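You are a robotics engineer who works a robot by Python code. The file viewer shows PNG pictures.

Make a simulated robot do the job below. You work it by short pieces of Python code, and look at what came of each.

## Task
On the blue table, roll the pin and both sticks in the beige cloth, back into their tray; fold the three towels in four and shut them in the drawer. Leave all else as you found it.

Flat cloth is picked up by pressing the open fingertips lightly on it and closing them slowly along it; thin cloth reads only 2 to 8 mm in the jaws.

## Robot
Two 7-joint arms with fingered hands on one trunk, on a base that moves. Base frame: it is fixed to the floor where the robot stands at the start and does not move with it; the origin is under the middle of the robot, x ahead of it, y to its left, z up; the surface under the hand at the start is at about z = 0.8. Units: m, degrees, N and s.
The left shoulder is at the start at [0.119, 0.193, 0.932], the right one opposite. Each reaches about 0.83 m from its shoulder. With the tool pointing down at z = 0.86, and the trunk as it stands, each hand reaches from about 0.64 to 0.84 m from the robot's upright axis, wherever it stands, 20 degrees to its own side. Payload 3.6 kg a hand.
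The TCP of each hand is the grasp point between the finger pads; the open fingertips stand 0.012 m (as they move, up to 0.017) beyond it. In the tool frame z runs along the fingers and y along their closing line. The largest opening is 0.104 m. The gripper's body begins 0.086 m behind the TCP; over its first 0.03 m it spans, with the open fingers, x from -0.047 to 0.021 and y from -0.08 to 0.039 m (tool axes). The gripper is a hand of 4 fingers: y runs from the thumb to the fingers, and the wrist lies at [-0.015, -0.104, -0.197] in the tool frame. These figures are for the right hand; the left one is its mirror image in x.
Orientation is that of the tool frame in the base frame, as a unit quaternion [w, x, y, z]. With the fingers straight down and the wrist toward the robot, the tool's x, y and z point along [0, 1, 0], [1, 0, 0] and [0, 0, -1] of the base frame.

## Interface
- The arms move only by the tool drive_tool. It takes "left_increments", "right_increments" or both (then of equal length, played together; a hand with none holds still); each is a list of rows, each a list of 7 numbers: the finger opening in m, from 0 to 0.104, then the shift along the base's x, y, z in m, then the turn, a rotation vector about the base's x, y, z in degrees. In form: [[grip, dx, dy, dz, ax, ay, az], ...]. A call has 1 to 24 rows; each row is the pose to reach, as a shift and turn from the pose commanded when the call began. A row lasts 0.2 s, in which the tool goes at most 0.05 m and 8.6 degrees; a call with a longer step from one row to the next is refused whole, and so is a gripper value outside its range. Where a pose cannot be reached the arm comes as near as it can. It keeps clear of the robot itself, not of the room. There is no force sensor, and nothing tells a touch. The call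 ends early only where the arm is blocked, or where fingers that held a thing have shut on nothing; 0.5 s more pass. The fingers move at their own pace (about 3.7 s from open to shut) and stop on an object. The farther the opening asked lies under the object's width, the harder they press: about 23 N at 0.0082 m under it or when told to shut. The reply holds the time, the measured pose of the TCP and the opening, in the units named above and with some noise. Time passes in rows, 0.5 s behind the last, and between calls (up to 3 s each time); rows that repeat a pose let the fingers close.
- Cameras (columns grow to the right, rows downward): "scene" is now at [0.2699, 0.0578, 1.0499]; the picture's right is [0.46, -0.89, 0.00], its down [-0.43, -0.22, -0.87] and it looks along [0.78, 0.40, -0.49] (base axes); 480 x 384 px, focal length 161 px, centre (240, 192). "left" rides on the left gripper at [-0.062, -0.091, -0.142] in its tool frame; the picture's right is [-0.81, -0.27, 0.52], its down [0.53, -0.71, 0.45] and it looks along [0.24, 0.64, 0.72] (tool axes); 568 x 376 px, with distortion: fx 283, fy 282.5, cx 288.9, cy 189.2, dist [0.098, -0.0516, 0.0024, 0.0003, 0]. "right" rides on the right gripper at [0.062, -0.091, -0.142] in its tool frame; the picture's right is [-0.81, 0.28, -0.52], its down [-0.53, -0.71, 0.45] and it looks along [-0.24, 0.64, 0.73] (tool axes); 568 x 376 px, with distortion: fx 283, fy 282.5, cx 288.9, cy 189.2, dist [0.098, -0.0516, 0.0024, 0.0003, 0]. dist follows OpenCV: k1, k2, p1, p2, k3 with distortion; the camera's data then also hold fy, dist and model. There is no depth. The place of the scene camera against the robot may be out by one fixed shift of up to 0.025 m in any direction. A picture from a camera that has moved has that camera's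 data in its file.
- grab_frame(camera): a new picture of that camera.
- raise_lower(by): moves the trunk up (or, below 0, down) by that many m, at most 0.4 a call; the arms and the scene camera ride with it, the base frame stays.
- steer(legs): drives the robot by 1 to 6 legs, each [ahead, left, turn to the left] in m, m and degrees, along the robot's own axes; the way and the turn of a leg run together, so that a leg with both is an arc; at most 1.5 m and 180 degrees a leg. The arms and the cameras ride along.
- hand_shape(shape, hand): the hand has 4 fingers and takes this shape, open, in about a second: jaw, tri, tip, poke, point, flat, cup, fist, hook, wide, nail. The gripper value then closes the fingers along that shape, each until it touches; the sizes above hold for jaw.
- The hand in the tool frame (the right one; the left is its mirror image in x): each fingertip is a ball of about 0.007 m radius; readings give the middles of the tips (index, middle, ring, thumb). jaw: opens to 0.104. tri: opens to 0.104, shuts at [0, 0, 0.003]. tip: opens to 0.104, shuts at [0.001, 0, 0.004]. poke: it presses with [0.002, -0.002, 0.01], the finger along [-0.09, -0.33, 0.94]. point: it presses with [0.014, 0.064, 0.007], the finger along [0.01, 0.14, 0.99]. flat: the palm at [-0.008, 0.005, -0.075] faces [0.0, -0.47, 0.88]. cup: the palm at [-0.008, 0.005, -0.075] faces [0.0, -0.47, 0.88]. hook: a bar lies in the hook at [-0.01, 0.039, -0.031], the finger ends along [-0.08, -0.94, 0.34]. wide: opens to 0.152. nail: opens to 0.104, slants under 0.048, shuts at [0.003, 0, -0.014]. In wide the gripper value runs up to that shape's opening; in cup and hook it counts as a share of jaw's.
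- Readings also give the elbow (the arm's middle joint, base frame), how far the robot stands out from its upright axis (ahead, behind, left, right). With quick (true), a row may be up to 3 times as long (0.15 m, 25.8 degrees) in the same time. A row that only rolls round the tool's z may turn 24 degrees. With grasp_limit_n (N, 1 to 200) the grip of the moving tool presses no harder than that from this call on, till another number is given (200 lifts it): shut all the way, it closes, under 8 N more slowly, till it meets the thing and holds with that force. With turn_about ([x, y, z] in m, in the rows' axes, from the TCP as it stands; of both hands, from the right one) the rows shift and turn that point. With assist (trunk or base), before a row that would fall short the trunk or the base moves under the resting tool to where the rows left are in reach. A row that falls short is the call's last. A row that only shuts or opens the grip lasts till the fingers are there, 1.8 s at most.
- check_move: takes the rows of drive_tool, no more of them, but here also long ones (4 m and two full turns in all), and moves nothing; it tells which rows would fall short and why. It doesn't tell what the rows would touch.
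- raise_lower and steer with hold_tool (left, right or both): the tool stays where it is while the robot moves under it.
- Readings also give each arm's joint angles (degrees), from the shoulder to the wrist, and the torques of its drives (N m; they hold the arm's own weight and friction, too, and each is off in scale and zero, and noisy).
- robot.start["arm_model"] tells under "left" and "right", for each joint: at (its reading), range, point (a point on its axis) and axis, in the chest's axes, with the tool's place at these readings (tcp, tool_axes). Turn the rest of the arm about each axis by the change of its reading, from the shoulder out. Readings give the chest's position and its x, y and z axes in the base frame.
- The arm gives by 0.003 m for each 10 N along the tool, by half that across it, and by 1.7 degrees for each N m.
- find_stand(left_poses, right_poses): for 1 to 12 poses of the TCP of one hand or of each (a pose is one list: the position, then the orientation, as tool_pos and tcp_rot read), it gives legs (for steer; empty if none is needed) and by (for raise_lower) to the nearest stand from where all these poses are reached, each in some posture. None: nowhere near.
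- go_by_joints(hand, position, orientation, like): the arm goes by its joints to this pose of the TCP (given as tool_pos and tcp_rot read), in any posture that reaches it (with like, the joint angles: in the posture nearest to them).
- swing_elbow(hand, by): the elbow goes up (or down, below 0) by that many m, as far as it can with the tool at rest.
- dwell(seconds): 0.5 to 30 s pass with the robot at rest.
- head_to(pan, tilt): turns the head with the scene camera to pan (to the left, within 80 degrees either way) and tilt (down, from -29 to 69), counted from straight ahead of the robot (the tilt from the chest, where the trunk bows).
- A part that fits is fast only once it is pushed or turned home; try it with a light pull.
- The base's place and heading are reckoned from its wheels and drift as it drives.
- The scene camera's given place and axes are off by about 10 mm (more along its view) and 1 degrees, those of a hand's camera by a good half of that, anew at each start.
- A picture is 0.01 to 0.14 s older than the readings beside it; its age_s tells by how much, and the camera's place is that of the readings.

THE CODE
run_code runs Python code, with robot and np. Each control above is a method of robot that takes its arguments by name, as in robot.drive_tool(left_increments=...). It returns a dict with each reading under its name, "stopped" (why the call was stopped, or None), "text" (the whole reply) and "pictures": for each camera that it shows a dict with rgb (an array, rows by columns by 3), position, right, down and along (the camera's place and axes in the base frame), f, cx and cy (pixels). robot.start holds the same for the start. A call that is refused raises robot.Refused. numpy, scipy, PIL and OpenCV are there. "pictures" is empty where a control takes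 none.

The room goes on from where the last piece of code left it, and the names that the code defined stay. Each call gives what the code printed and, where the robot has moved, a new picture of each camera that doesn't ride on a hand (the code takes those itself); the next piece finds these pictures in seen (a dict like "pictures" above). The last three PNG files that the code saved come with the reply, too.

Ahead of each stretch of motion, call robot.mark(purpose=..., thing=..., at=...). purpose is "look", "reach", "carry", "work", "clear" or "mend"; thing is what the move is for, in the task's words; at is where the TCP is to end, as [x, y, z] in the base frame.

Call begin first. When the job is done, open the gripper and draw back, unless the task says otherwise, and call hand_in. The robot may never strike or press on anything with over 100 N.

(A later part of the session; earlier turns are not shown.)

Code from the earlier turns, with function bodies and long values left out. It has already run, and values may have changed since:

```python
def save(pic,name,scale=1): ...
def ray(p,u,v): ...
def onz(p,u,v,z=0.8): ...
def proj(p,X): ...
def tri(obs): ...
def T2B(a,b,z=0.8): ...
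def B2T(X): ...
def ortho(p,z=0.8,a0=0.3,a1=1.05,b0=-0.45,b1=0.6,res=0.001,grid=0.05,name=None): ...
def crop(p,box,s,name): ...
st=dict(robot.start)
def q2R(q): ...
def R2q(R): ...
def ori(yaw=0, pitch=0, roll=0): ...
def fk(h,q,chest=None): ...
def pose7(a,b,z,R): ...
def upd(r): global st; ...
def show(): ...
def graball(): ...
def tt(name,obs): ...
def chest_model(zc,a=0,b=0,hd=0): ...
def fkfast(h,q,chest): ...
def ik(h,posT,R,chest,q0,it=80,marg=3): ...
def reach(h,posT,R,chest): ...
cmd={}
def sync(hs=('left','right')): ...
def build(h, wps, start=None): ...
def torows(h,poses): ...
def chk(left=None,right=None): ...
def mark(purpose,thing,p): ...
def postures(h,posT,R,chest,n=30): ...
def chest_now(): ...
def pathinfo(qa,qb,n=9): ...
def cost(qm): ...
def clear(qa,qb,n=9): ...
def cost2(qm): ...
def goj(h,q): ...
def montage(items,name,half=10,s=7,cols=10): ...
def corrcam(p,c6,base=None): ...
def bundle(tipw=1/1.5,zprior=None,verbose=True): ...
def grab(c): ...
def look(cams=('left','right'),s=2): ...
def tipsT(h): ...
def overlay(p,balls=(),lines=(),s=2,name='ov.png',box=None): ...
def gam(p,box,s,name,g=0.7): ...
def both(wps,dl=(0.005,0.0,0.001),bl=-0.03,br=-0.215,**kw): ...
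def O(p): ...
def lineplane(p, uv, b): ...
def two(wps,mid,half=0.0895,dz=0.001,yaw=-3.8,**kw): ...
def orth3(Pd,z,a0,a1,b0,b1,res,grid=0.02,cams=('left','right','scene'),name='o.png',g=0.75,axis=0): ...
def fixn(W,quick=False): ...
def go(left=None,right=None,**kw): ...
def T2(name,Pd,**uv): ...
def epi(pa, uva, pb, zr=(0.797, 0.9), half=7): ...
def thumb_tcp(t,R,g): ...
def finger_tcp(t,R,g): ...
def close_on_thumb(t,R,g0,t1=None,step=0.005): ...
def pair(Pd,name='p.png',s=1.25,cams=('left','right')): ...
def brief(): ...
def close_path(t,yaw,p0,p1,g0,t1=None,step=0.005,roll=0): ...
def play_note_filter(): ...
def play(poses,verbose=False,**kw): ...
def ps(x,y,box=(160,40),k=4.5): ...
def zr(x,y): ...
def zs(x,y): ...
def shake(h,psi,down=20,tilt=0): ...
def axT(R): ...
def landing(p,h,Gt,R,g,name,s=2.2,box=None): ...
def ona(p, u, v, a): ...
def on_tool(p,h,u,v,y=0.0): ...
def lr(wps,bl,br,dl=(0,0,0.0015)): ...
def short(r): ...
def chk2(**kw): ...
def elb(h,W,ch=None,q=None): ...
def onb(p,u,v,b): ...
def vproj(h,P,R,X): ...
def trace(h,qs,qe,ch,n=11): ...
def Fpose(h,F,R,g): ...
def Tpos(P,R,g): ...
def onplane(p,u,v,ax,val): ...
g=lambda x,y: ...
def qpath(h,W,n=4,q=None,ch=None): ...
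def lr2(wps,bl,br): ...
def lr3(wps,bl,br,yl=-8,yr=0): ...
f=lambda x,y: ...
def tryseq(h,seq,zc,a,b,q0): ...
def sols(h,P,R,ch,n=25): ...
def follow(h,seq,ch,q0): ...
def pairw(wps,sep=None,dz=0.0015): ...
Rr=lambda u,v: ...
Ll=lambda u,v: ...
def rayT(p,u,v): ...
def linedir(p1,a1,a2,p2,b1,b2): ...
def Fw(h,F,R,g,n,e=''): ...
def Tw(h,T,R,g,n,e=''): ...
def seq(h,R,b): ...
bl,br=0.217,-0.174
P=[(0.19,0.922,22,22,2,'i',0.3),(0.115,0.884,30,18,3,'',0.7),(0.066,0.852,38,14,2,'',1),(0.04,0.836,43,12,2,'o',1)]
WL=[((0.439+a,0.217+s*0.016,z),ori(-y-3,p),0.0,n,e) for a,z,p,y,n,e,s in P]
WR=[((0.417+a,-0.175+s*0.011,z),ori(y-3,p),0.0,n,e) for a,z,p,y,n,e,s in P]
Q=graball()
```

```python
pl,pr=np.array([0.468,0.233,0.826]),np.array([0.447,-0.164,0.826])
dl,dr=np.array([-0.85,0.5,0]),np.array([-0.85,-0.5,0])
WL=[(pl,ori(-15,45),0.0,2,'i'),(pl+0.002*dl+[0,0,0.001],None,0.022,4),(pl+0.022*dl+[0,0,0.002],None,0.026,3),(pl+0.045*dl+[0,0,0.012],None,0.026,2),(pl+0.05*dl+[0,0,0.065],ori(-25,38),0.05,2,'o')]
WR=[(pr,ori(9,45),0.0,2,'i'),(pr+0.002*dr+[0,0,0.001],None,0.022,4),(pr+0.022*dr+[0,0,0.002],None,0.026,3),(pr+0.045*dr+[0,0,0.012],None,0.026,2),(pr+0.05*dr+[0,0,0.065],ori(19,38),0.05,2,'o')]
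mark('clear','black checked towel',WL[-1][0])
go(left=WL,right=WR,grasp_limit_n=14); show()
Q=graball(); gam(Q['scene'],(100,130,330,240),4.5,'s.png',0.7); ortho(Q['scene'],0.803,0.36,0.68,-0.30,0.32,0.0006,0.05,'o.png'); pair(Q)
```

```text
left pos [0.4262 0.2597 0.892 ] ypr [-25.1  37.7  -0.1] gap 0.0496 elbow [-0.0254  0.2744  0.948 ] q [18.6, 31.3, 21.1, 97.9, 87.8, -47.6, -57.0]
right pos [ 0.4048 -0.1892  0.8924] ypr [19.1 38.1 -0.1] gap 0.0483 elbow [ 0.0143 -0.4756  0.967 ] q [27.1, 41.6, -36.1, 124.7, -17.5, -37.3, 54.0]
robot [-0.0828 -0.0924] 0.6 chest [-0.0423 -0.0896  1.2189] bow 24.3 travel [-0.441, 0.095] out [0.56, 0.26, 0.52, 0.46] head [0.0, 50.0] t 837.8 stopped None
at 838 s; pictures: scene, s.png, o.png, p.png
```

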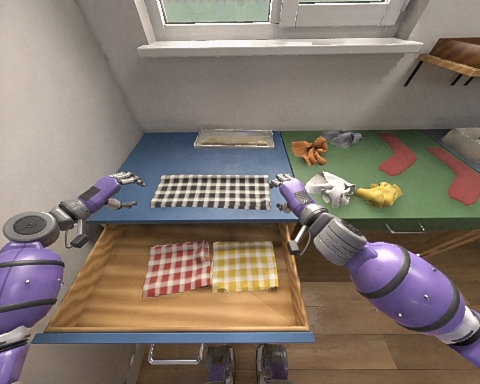

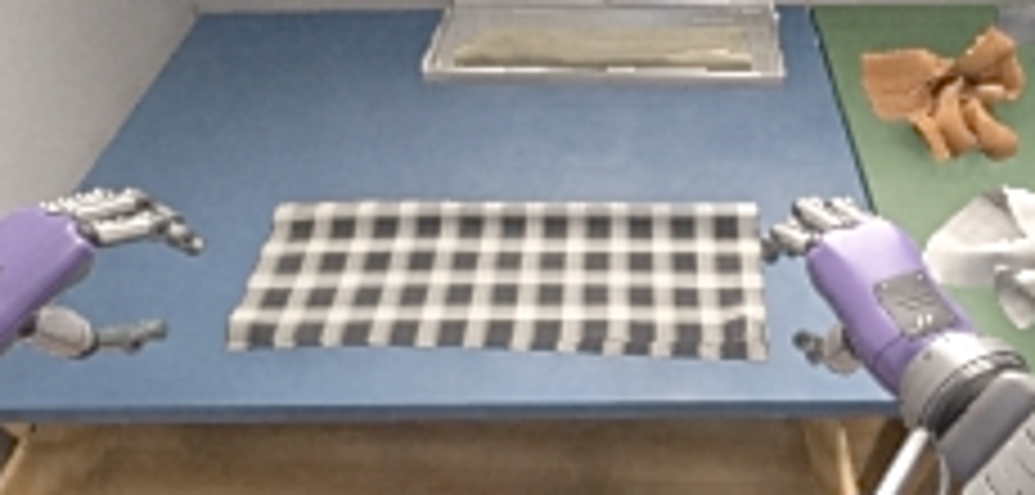

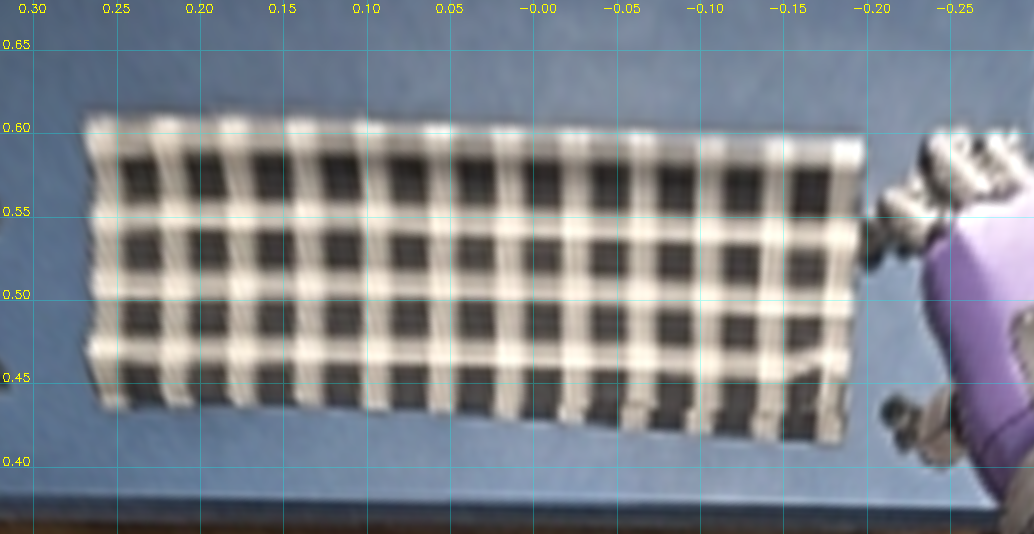

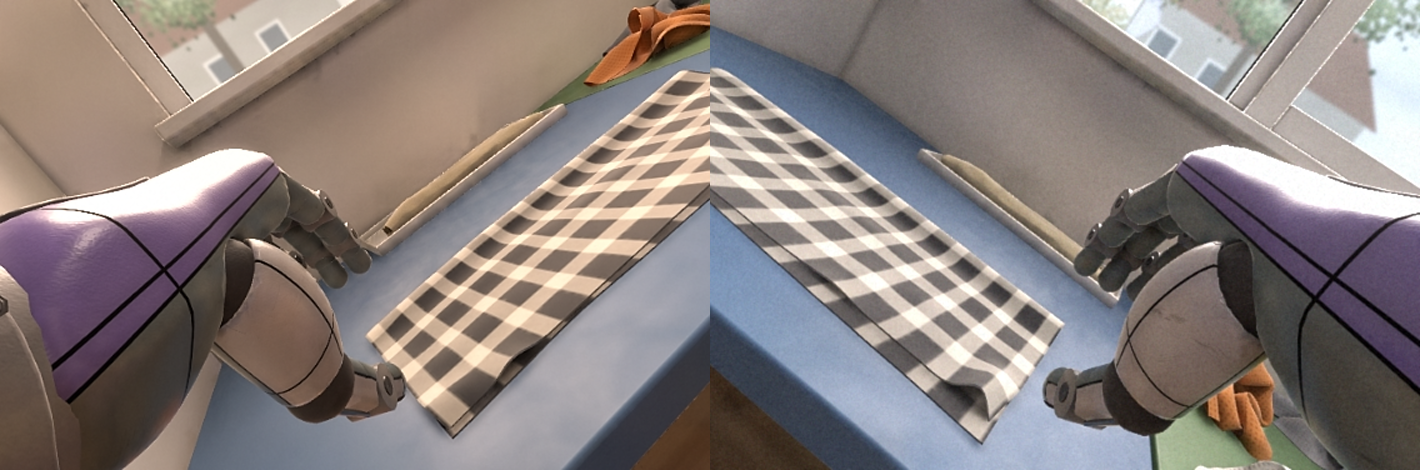

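```python
bm=0.035; an,af=0.455,0.558
OR2,OL2=ori(88,1),ori(-91,1)
HL=[((0.49,0.20,0.93),ori(-50,22),0.09,4,'i'),((af,0.10,0.93),ori(-78,6),0.09,4),((af,bm,0.925),OL2,0.09,3,'o')]
HR=[((0.42,-0.13,0.93),ori(48,22),0.09,4,'i'),((an,-0.035,0.93),ori(76,6),0.09,4),((an,bm+0.001,0.925),OR2,0.09,3,'o')]
DL=[((af,bm,0.8125),OL2,0.09,4,'o')]; DR=[((an,bm+0.001,0.811),OR2,0.09,4,'o')]
print(chk2(left=HL,right=HR)); print(chk2(left=HL+DL,right=HR+DR))
for zc in (1.22,1.16,1.135):
    ch=chest_model(zc,-0.083,-0.092,0.6)
    for h,W in (('left',HL+DL),('right',HR+DR)):
        q=np.array(st[h+'_joint angles'])
        for w in W:
            q,e,el=ik(h,w[0],w[1],ch,q)
            if w is W[-1] or w is W[-2]: print(zc,h,np.round(el,2),np.round(q),round(e,4))
```

```text
left hand would fall short: row 11 (row 11: the arm is stretched; short by 0.015 m and 3.0 degrees; the last pose is in reach with the trunk moved by -0.05 m; with assist the robot looks for a place from which the rows are in reach)
left hand would fall short: row 11, 12, 13, 14, 15 (row 11: the arm is stretched; short by 0.015 m and 3.0 degrees; the last pose is in reach with the trunk moved by -0.1 m; with assist the robot looks for a place from which the rows are in reach)
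1.22 left [0.28 0.14 1.15] [106.   5. -37.   5.  75. -87. -97.] 0.0099
1.22 left [0.26 0.13 1.09] [  95.    4.  -38.    5.   76.  -77. -103.] 0.0343
1.22 right [ 0.28 -0.29  1.13] [101.   7. -81.  63.  96. -58. -40.] 0.0
1.22 right [ 0.26 -0.26  1.08] [ 90.   1. -82.  47.  96. -52. -54.] 0.0
1.16 left [0.29 0.16 1.09] [104.  14. -39.  34.  79. -94. -78.] 0.0
1.16 left [0.29 0.12 1.08] [101.   7. -40.  13.  78. -83. -96.] 0.0029
1.16 right [ 0.3  -0.3   1.08] [105.   9. -71.  71.  90. -67. -31.] 0.0
1.16 right [ 0.28 -0.29  1.02] [ 95.   7. -75.  64.  86. -58. -41.] 0.0
1.135 left [0.29 0.17 1.07] [106.  16. -39.  40.  81. -96. -74.] 0.0
1.135 left [0.29 0.16 1.03] [ 99.  13. -40.  30.  79. -87. -86.] 0.0002
1.135 right [ 0.3  -0.3   1.06] [107.   9. -68.  74.  88. -70. -29.] 0.0
1.135 right [ 0.29 -0.3   1.  ] [ 97.   8. -72.  69.  84. -61. -36.] 0.0
at 838 s; pictures: scene
```

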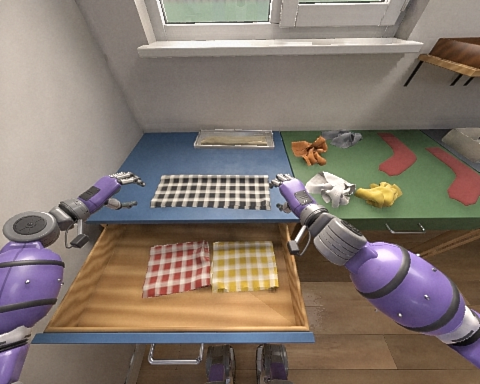

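```python
HL=[((0.485,0.20,0.93),ori(-52,22),0.09,4,'i'),((0.548,0.085,0.945),ori(-83,4),0.09,5,'o')]
HR=[((0.42,-0.12,0.93),ori(48,22),0.09,4,'i'),((0.45,0.0,0.945),ori(82,4),0.09,5,'o')]
print(chk2(left=HL,right=HR),elb('left',HL))
mark('reach','black checked towel',(af,bm,0.8125))
go(left=HL,right=HR)
r=upd(robot.raise_lower(by=-0.095)); print(r['stopped']); sync(['left','right']); cmd['left'][2]=cmd['right'][2]=0.09
show()
DL=[((af,bm,0.84),OL2,0.09,3,'i'),((af,bm,0.8125),OL2,0.09,3,'o')]; DR=[((an,bm+0.001,0.84),OR2,0.09,3,'i'),((an,bm+0.001,0.811),OR2,0.09,3,'o')]
print(chk2(left=DL,right=DR))
Q=graball(); pair(Q)
```

```text
every row is in reach [(0.0, 0.31, 78), (0.0, 0.2, 36)]
None
left pos [0.5491 0.0861 0.8522] ypr [-82.8   3.6  -0.1] gap 0.0906 elbow [0.2659 0.1916 0.986 ] q [91.4, 17.6, -16.1, 49.6, 64.4, -98.0, -73.8]
right pos [ 0.4499 -0.0001  0.8525] ypr [82.2  4.1 -0. ] gap 0.0896 elbow [ 0.2643 -0.3252  0.957 ] q [88.1, 12.6, -52.1, 83.8, 70.8, -74.4, -28.2]
robot [-0.0828 -0.0925] 0.6 chest [-0.0217 -0.0896  1.1243] bow 31.8 travel [-0.346, 0.19] out [0.68, 0.27, 0.37, 0.31] head [0.0, 50.0] t 842.4 stopped None
every row is in reach
at 842 s; pictures: scene, p.png
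```

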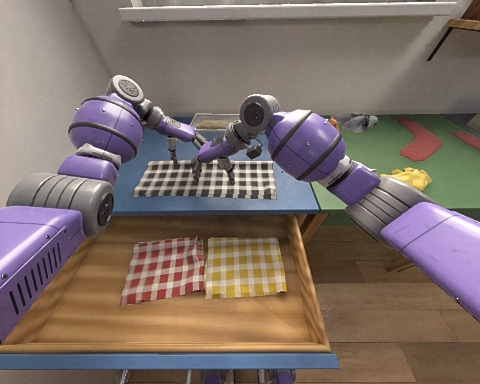

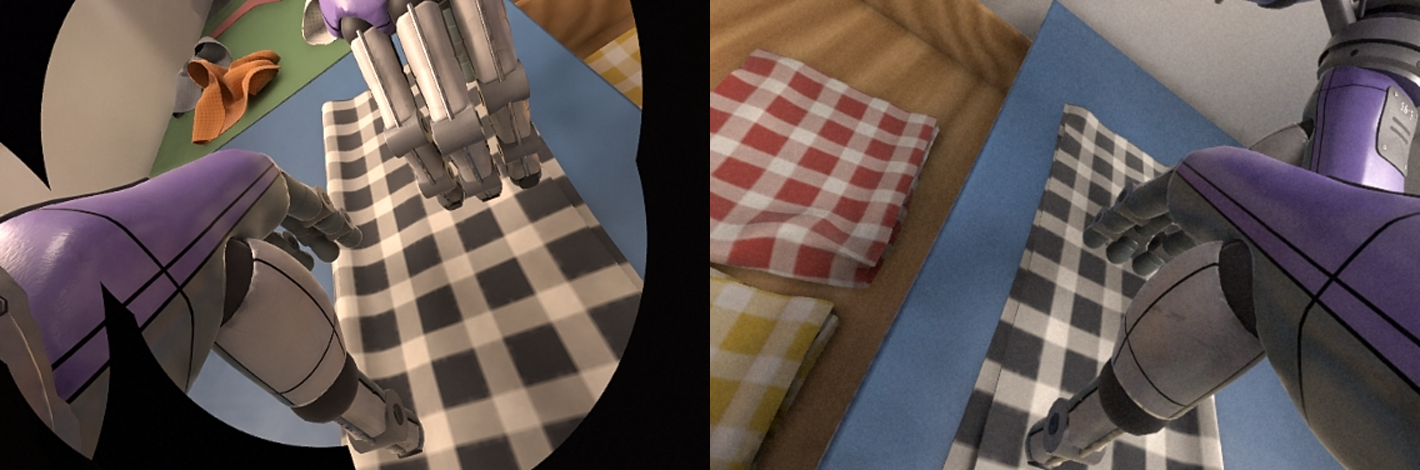

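```python
go(left=DL,right=DR); brief(); print(tipsT('left'),tipsT('right'))
Q=graball(); pair(Q)
```

```text
left [0.5574 0.0351 0.8138] gap 0.0906 err [-0.6  0.1  1.3] elb [0.29 0.15 1.01]
right [0.4552 0.0366 0.8121] gap 0.0896 err [0.2 0.6 1.1] elb [ 0.27 -0.28  0.96]
[[ 0.5504 -0.0171  0.8111]
 [ 0.5669 -0.0169  0.8104]
 [ 0.5829 -0.0173  0.8131]
 [ 0.5581  0.0881  0.8099]] [[ 0.4512  0.0893  0.8092]
 [ 0.4681  0.0878  0.8085]
 [ 0.4853  0.0871  0.8111]
 [ 0.4541 -0.0179  0.8079]]
at 844 s; pictures: scene, p.png
```

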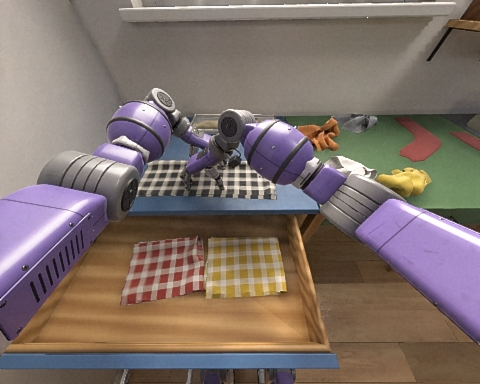

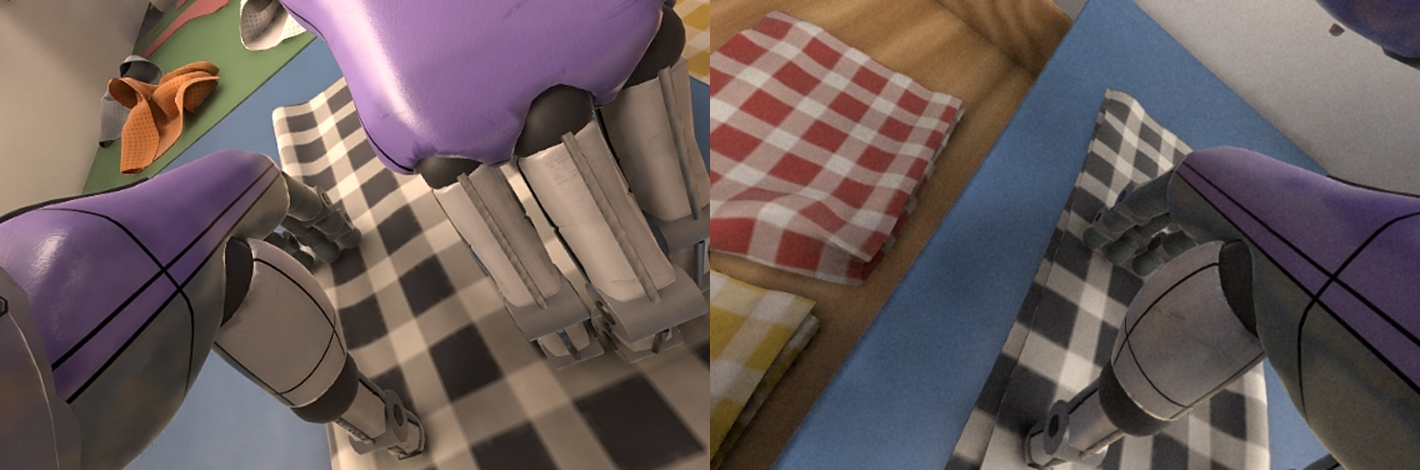

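```python
zl,zr=0.8113,0.8099
CL=[((af,bm,zl),OL2,0.09,1),((af,bm,zl),OL2,0.045,9,'g')]
CR=[((an,bm+0.001,zr),OR2,0.09,1),((an,bm+0.001,zr),OR2,0.045,9,'g')]
mark('work','black checked towel',(af,bm,zl))
go(left=CL,right=CR,grasp_limit_n=14); brief(); print(tipsT('left'),tipsT('right'))
Q=graball(); pair(Q); gam(Q['scene'],(120,130,300,220),5,'s.png',0.7)
```

```text
left [0.5578 0.0344 0.8128] gap 0.0333 err [-0.2 -0.6  1.5] elb [0.29 0.15 1.01]
right [0.4551 0.0367 0.8112] gap 0.0333 err [0.1 0.7 1.3] elb [ 0.27 -0.28  0.96]
[[0.5514 0.013  0.8105]
 [0.5688 0.0091 0.8108]
 [0.5844 0.0097 0.8128]
 [0.5571 0.0469 0.8117]] [[0.4502 0.0583 0.8093]
 [0.4668 0.0583 0.8082]
 [0.4845 0.0582 0.811 ]
 [0.4535 0.023  0.8105]]
at 850 s; pictures: scene, p.png, s.png
```

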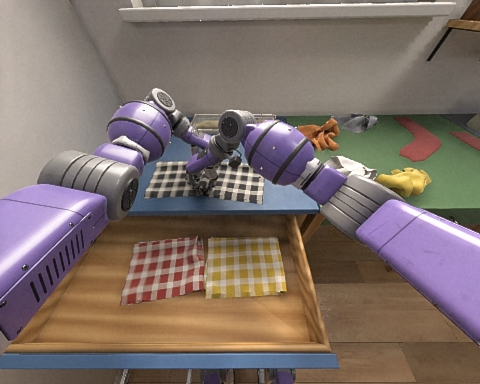

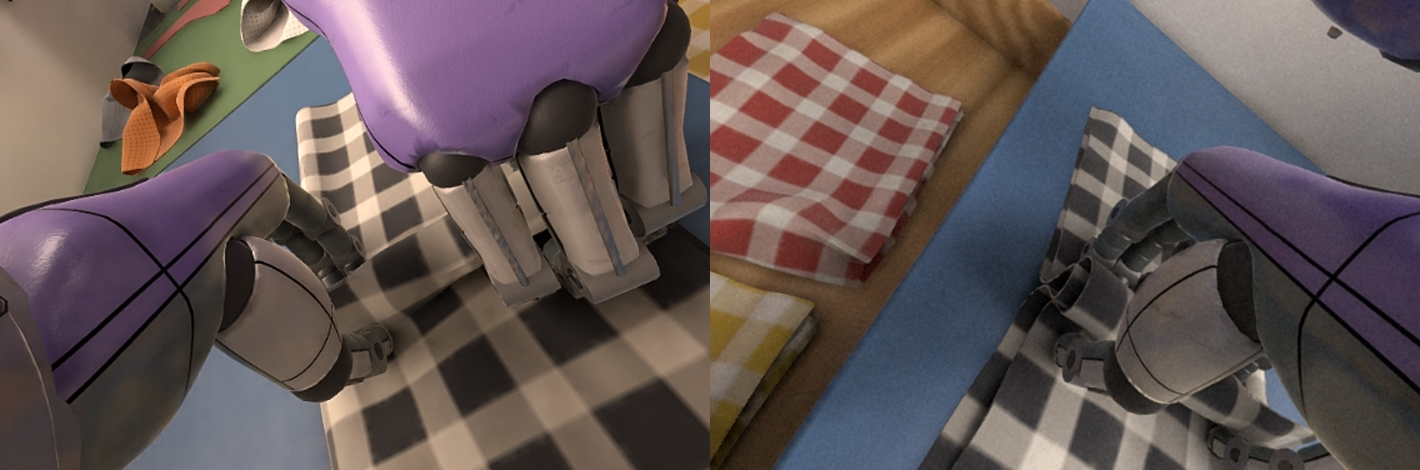

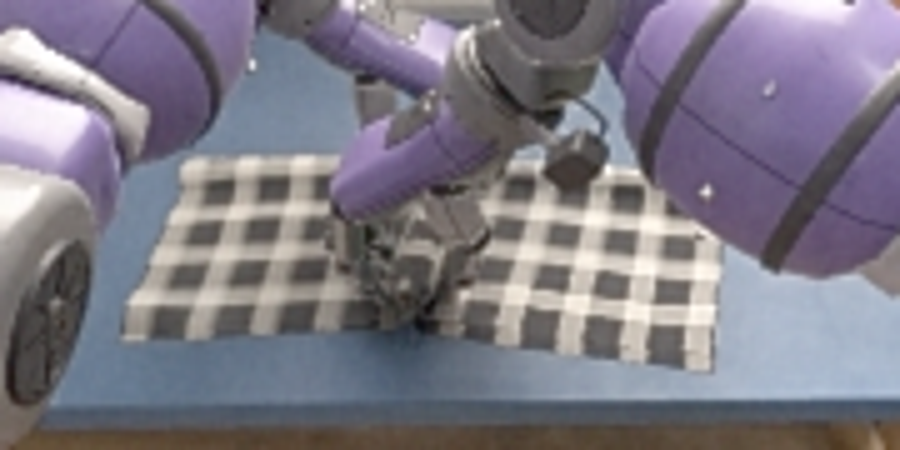

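```python
CL=[((af,bm,zl+0.0005),OL2,0.03,1),((af,bm,zl+0.001),OL2,0.0,6,'g'),(None,None,0.0,3)]
CR=[((an,bm+0.001,zr+0.0005),OR2,0.03,1),((an,bm+0.001,zr+0.001),OR2,0.0,6,'g'),(None,None,0.0,3)]
go(left=CL,right=CR,grasp_limit_n=14); brief(); print(tipsT('left'),tipsT('right'))
Q=graball(); pair(Q); gam(Q['scene'],(120,130,300,220),5,'s.png',0.7)
```

```text
left [0.5573 0.0348 0.8133] gap 0.0122 err [-0.7 -0.2  1. ] elb [0.29 0.15 1.01]
right [0.4554 0.0368 0.8123] gap 0.0134 err [0.4 0.8 1.4] elb [ 0.27 -0.28  0.96]
[[0.5527 0.0229 0.8113]
 [0.5685 0.0225 0.8103]
 [0.5851 0.0232 0.8123]
 [0.5568 0.0384 0.8133]] [[0.4497 0.049  0.8099]
 [0.4668 0.0494 0.8099]
 [0.4842 0.0453 0.8118]
 [0.453  0.0315 0.812 ]]
at 852 s; pictures: scene, p.png, s.png
```

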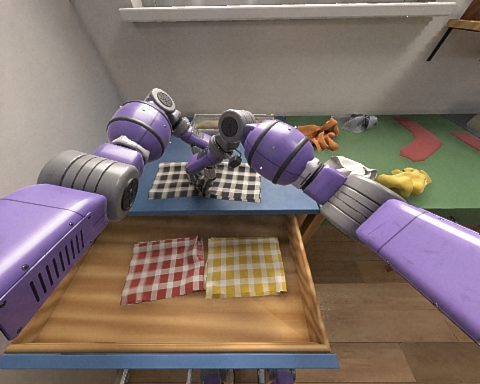

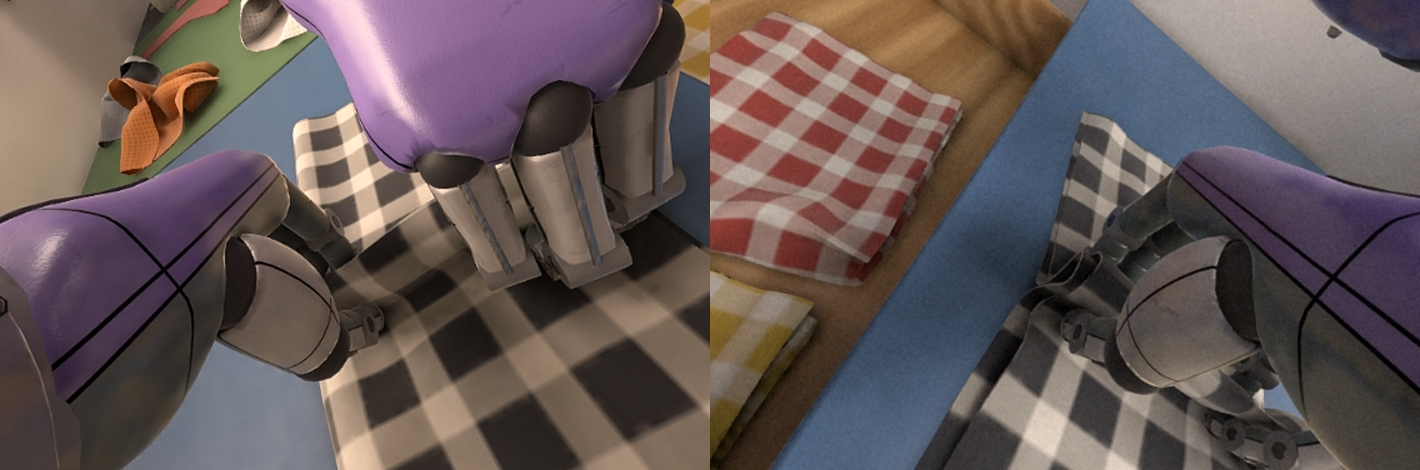

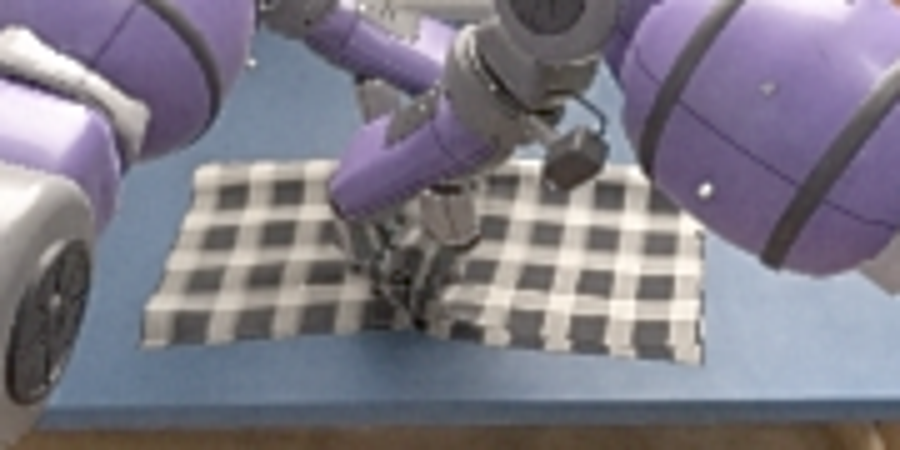

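```python
S=Q['scene']; print(B2T(onz(S,120+143/5,130+348/5,0.802)),B2T(onz(S,120+703/5,130+365/5,0.802)))
SEP=af-an
W=pairw([(an,bm,0.85,0,0.0,3,'i'),(an-0.01,bm,0.92,0,0.0,4,'o')],dz=0.001)
print(chk2(**W))
mark('work','black checked towel',(an-0.01,bm,1.015))
go(**W,grasp_limit_n=14); brief()
r=upd(robot.raise_lower(by=0.095)); print(r['stopped']); sync(['left','right']); cmd['left'][2]=cmd['right'][2]=0.0
show()
Q=graball(); pair(Q); gam(Q['scene'],(110,80,330,310),4,'s.png',0.7)
```

```text
[0.4217 0.2045 0.802 ] [ 0.4001 -0.1386  0.802 ]
every row is in reach
left [0.5478 0.0351 0.9202] gap 0.0093 err [-0.2  0.1 -0.8] elb [0.29 0.17 1.03]
right [0.4457 0.0345 0.9195] gap 0.0096 err [ 0.7 -0.5 -0.5] elb [ 0.29 -0.28  1.01]
None
left pos [0.5479 0.0352 1.013 ] ypr [-90.    0.2  -0.2] gap 0.0093 elbow [0.2793 0.1423 1.152 ] q [98.2, 8.4, -17.2, 34.8, 58.0, -102.3, -77.6]
right pos [0.4454 0.035  1.0125] ypr [90.   0.   0.1] gap 0.0096 elbow [ 0.2662 -0.2499  1.094 ] q [88.4, -1.8, -42.8, 69.0, 67.0, -89.0, -36.7]
robot [-0.0828 -0.0924] 0.6 chest [-0.0418 -0.0896  1.2189] bow 24.3 travel [-0.441, 0.095] out [0.69, 0.26, 0.32, 0.26] head [0.0, 50.0] t 856.1 stopped None
at 857 s; pictures: scene, p.png, s.png
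```

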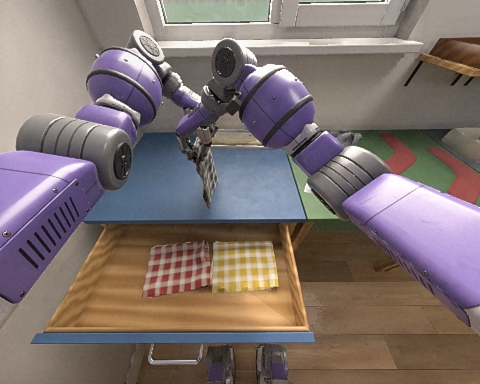

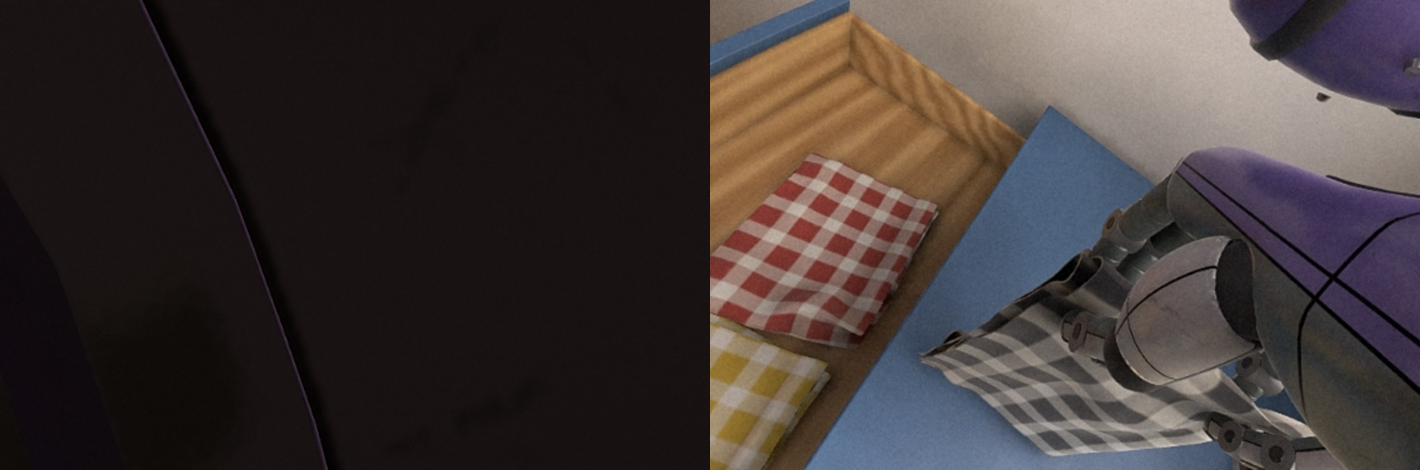

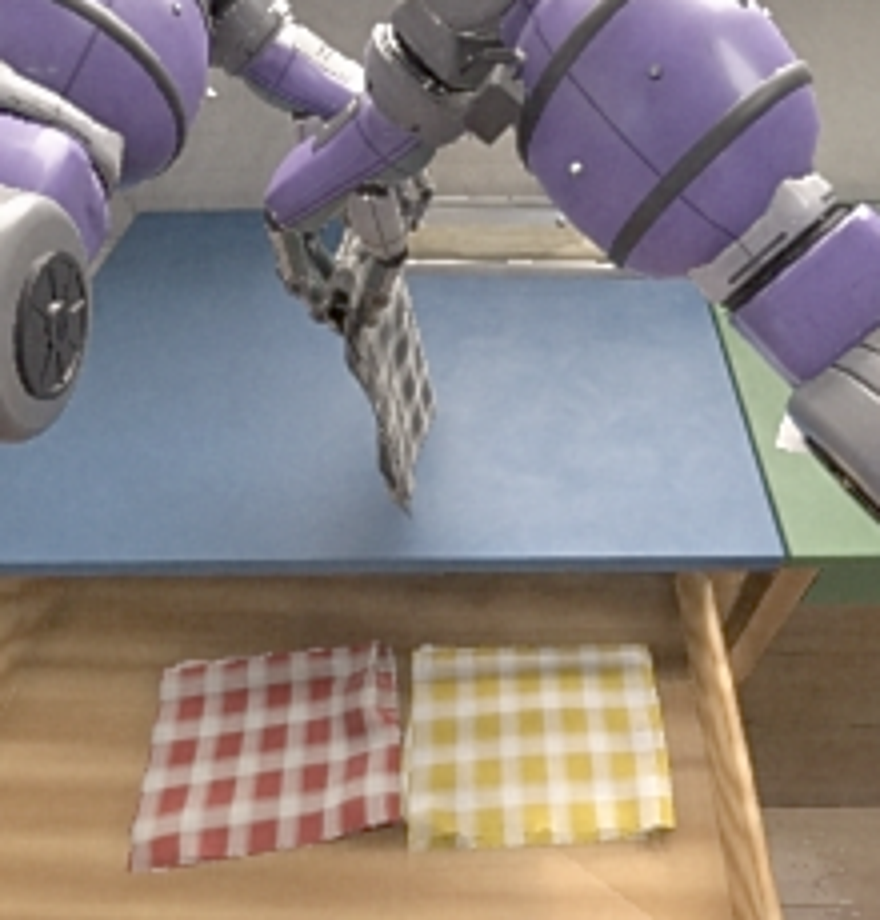

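```python
S=Q['scene'];R_=Q['right']
tt('near',[(R_,210/1.25,357/1.25),(S,110+408/4,80+513/4)]); tt('far',[(R_,338/1.25,455/1.25),(S,110+435/4,80+410/4)])
tt('yel far-left',[(R_,118/1.25,365/1.25),(S,110+415/4,80+647/4)])
tt('red far-left',[(R_,226/1.25,204/1.25),(S,110+163/4,80+668/4)])
tt('red far-right',[(R_,158/1.25,335/1.25),(S,110+388/4,80+643/4)])
A=0.207
P1=[(0.33,0.06,1.015,0,0.0,4,'i'),(0.235,0.09,1.0,0,0.0,3,''),(A,0.11,0.93,0,0.0,3,''),(A,0.115,0.885,0,0.0,2,'o')]
P2=[(A,0.08,0.868,2,0.0,2,'i'),(A,0.04,0.858,5,0.0,2,''),(A,0.0,0.835,8,0.0,2,''),(A,-0.055,0.79,10,0.0,3,''),(A,-0.11,0.745,11,0.0,3,''),(A,-0.147,0.717,11,0.0,3,'o')]
W=pairw(P1+P2,dz=0.001); print(chk2(**W))
for h in W:
    q=np.array(st[h+'_joint angles'])
    for w in W[h]:
        q,e,el=ik(h,w[0],w[1],chest_now(),q); print(h,np.round(w[0],3),np.round(el,2),np.round(q),round(e,4))
```

```text
near [0.4007 0.0271 0.8418] [0.0087 0.0087]
far [0.5425 0.0128 0.8173] [0.0039 0.0039]
yel far-left [0.3391 0.0289 0.706 ] [0.0028 0.0028]
red far-left [0.3231 0.2601 0.7067] [0.0007 0.0007]
red far-right [0.3513 0.065  0.6919] [0.0095 0.0095]
every row is in reach
left [0.433 0.06  1.016] [0.22 0.22 1.05] [  75.   23.  -17.   87.   75. -111.  -52.] 0.0001
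left [0.338 0.09  1.001] [0.15 0.27 1.01] [  59.   33.   -9.  111.   84. -111.  -44.] 0.0001
left [0.31  0.11  0.931] [0.09 0.29 0.98] [  44.   37.   -6.  114.   81. -105.  -53.] 0.0002
left [0.31  0.115 0.886] [0.07 0.29 0.97] [  39.   36.   -6.  111.   77. -101.  -60.] 0.0
left [0.31  0.08  0.869] [0.07 0.27 0.96] [ 40.  33. -12. 112.  71. -99. -56.] 0.0
left [0.31  0.04  0.859] [0.08 0.24 0.95] [ 42.  29. -19. 113.  64. -99. -51.] 0.0
left [0.31  0.    0.836] [0.09 0.22 0.94] [ 43.  24. -26. 111.  56. -97. -48.] 0.0
left [ 0.31  -0.055  0.791] [0.1  0.18 0.93] [ 44.  17. -34. 104.  47. -92. -48.] 0.0001
left [ 0.31  -0.11   0.746] [0.1  0.14 0.93] [ 44.   9. -40.  93.  40. -85. -48.] 0.0001
left [ 0.31  -0.147  0.718] [0.11 0.11 0.93] [ 45.   4. -43.  84.  36. -79. -49.] 0.0
right [0.33  0.06  1.015] [ 0.24 -0.26  1.05] [ 79.   0. -48.  98.  62. -93. -15.] 0.0001
right [0.235 0.09  1.   ] [ 0.22 -0.24  1.02] [ 73.  -3. -56. 113.  55. -95.  -1.] 0.0
right [0.207 0.11  0.93 ] [ 0.19 -0.24  0.98] [ 65.  -2. -64. 112.  46. -87.  -2.] 0.0001
right [0.207 0.115 0.885] [ 0.17 -0.25  0.97] [ 61.  -0. -67. 108.  43. -81.  -6.] 0.0
right [0.207 0.08  0.868] [ 0.16 -0.29  0.96] [ 58.   7. -66. 113.  44. -77.  -9.] 0.0
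right [0.207 0.04  0.858] [ 0.14 -0.34  0.95] [ 54.  16. -64. 119.  47. -72. -13.] 0.0001
right [0.207 0.    0.835] [ 0.12 -0.39  0.95] [ 50.  26. -62. 121.  51. -64. -19.] 0.0001
right [ 0.207 -0.055  0.79 ] [ 0.08 -0.45  0.97] [ 44.  37. -61. 119.  58. -53. -32.] 0.0003
right [ 0.207 -0.11   0.745] [ 0.06 -0.48  0.99] [ 41.  45. -61. 113.  70. -43. -48.] 0.0
right [ 0.207 -0.147  0.717] [ 0.05 -0.5   1.  ] [ 39.  48. -61. 107.  80. -39. -61.] 0.0001
at 859 s; pictures: scene
```

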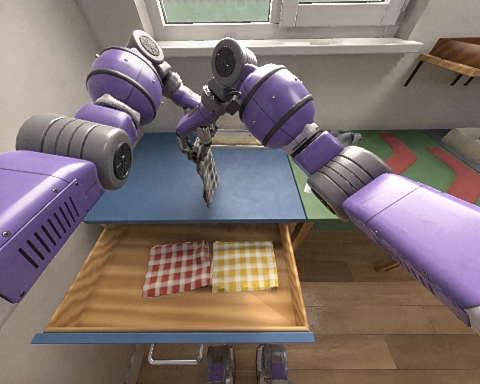

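```python
A=0.212
P1=[(0.33,0.06,1.02,0,0.0,4,'i'),(0.24,0.095,1.005,0,0.0,3,''),(A,0.12,0.945,0,0.0,3,''),(A,0.12,0.905,0,0.0,2,'o')]
P2=[(A,0.08,0.883,2,0.0,3,'i'),(A,0.04,0.871,5,0.0,2,''),(A,0.0,0.848,8,0.0,2,''),(A,-0.055,0.803,10,0.0,3,'o')]
mark('carry','black checked towel',(A,-0.147,0.727))
go(**pairw(P1+P2,dz=0.001),grasp_limit_n=14); brief()
Q=graball(); pair(Q); gam(Q['scene'],(130,200,310,320),5.5,'s.png',0.7)
```

```text
left [ 0.3146 -0.0556  0.8062] gap 0.0093 err [-0.4 -0.6  2.2] elb [0.13 0.22 0.97]
right [ 0.2124 -0.0552  0.8045] gap 0.0096 err [ 0.4 -0.2  1.5] elb [ 0.12 -0.46  0.99]
at 864 s; pictures: scene, p.png, s.png
```

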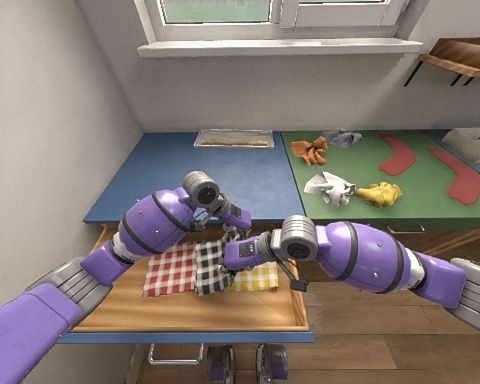

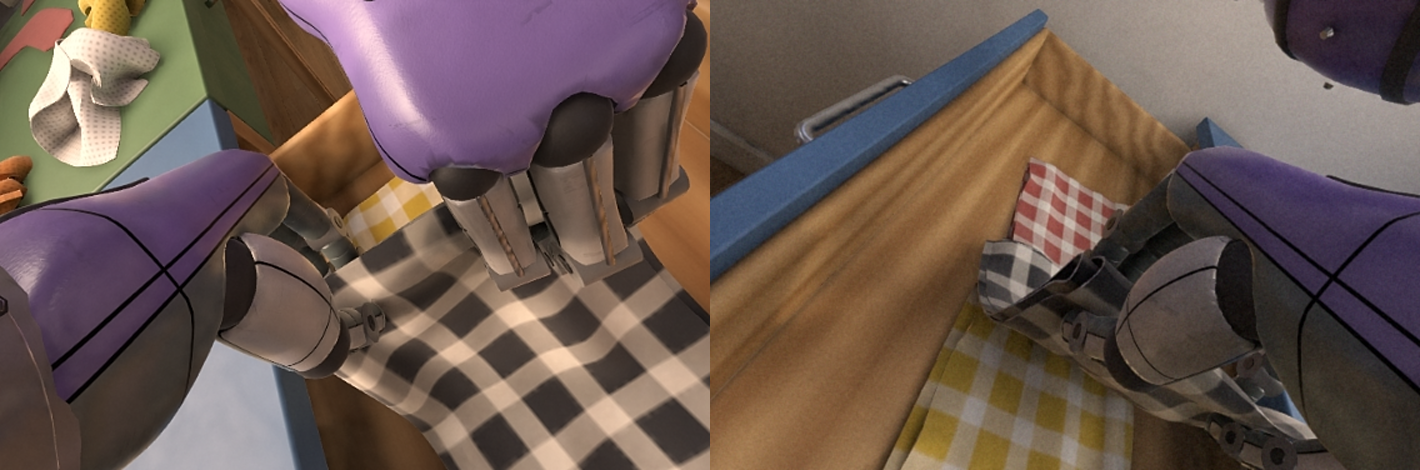

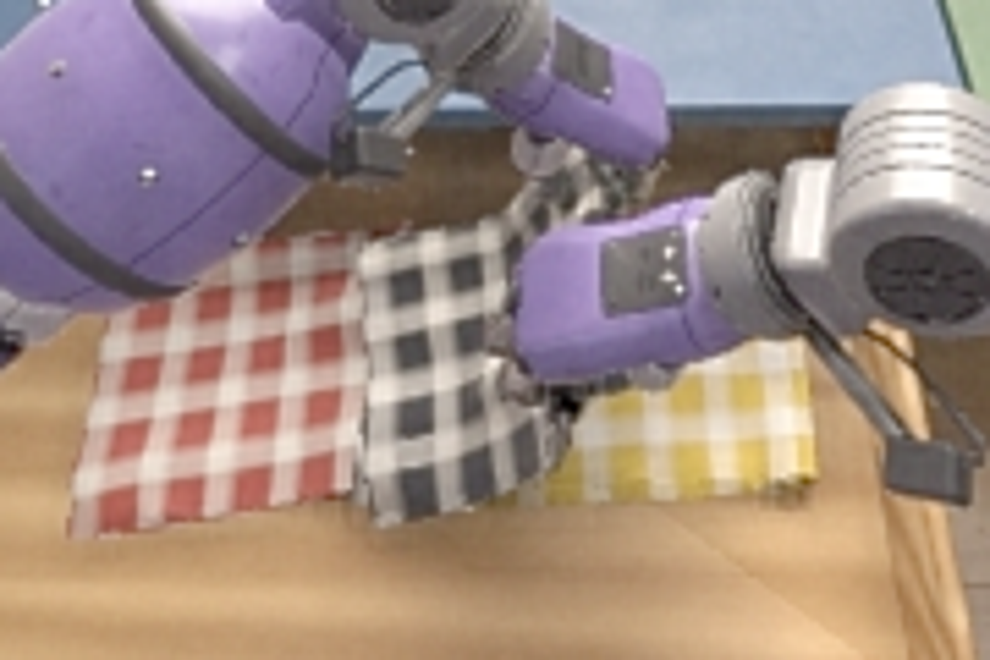

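```python
P3=[(A+0.002,-0.11,0.758,11,0.0,3,'i'),(A+0.003,-0.147,0.727,11,0.0,3,'o')]
go(**pairw(P3,dz=0.001),grasp_limit_n=14); brief(); print(tipsT('left'),tipsT('right'))
Q=graball(); pair(Q); gam(Q['scene'],(130,200,310,320),5.5,'s.png',0.7)
```

```text
left [ 0.3178 -0.1474  0.7302] gap 0.0093 err [-0.2 -0.4  2.2] elb [0.14 0.14 0.95]
right [ 0.2153 -0.1473  0.7282] gap 0.0096 err [ 0.3 -0.3  1.2] elb [ 0.08 -0.51  1.02]
[[ 0.3105 -0.1584  0.7237]
 [ 0.3293 -0.1586  0.7248]
 [ 0.3456 -0.1564  0.728 ]
 [ 0.3156 -0.1452  0.7306]] [[ 0.2091 -0.1347  0.7268]
 [ 0.226  -0.1366  0.7265]
 [ 0.2425 -0.1397  0.7285]
 [ 0.2136 -0.1518  0.7267]]
at 866 s; pictures: scene, p.png, s.png
```

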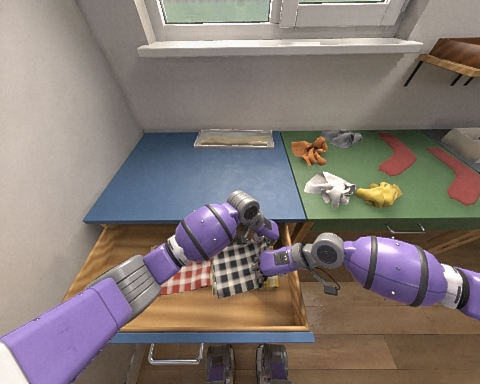

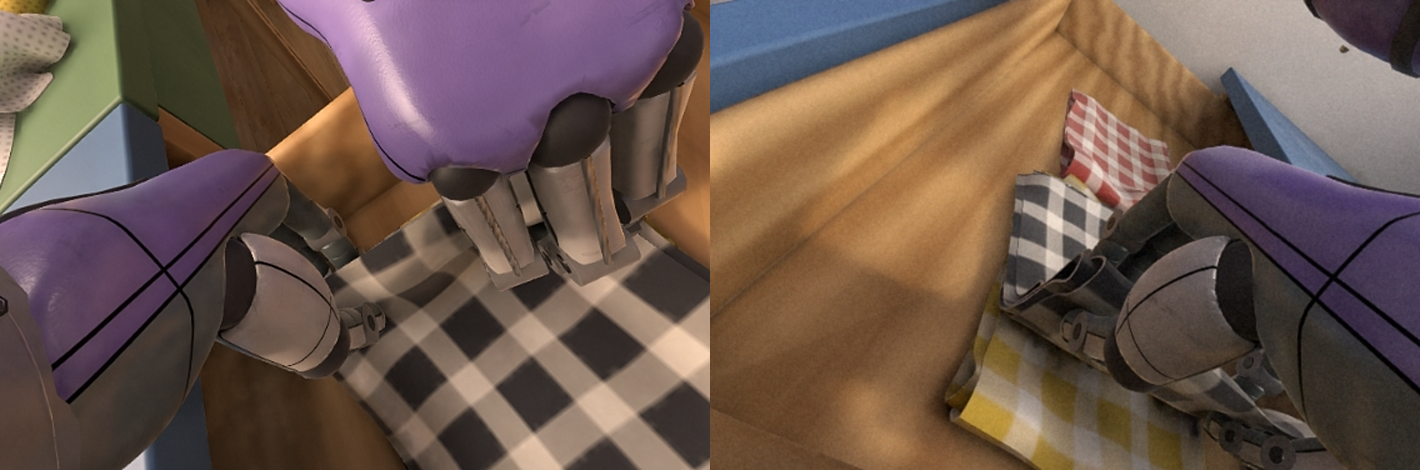

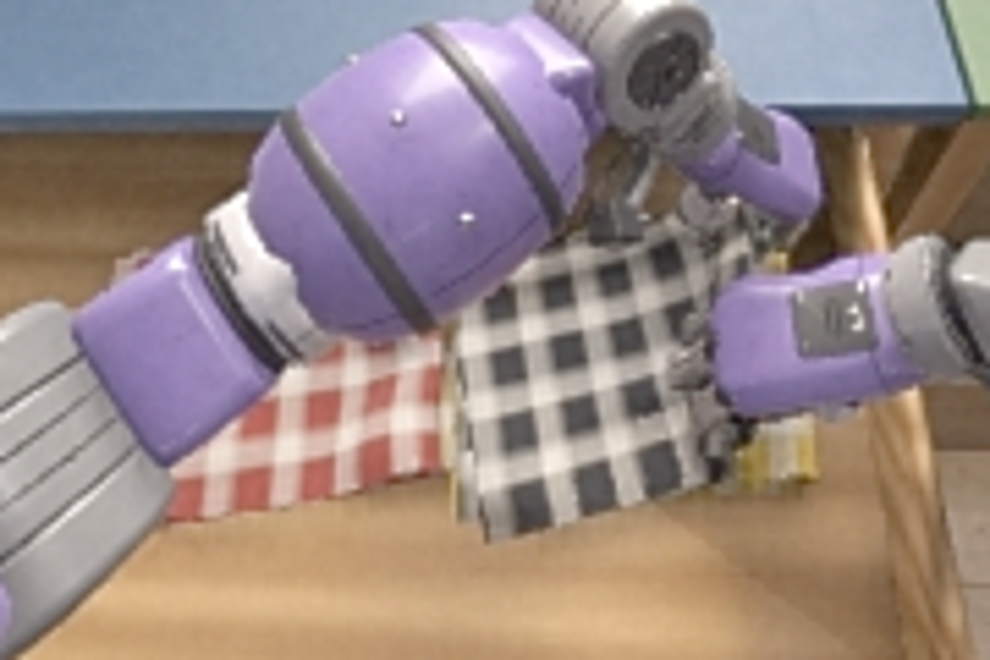

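```python
A2=A+0.003
P4=[(A2,-0.149,0.723,11,0.028,4,''),(A2,-0.165,0.741,11,0.028,2,''),(A2,-0.182,0.765,10,0.028,2,''),(A2,-0.186,0.81,8,0.028,2,''),(A2,-0.17,0.86,5,0.028,2,'o')]
mark('clear','black checked towel',(A2,-0.17,0.86))
go(**pairw(P4,dz=0.001)); brief()
Q=graball(); pair(Q); gam(Q['scene'],(130,200,310,320),5.5,'s.png',0.7)
```

```text
left [ 0.3178 -0.1695  0.8634] gap 0.0269 err [-0.2  0.5  2.4] elb [0.17 0.14 0.97]
right [ 0.215  -0.1705  0.8615] gap 0.0282 err [-0.  -0.5  1.5] elb [ 0.09 -0.54  1.08]
at 869 s; pictures: scene, p.png, s.png
```

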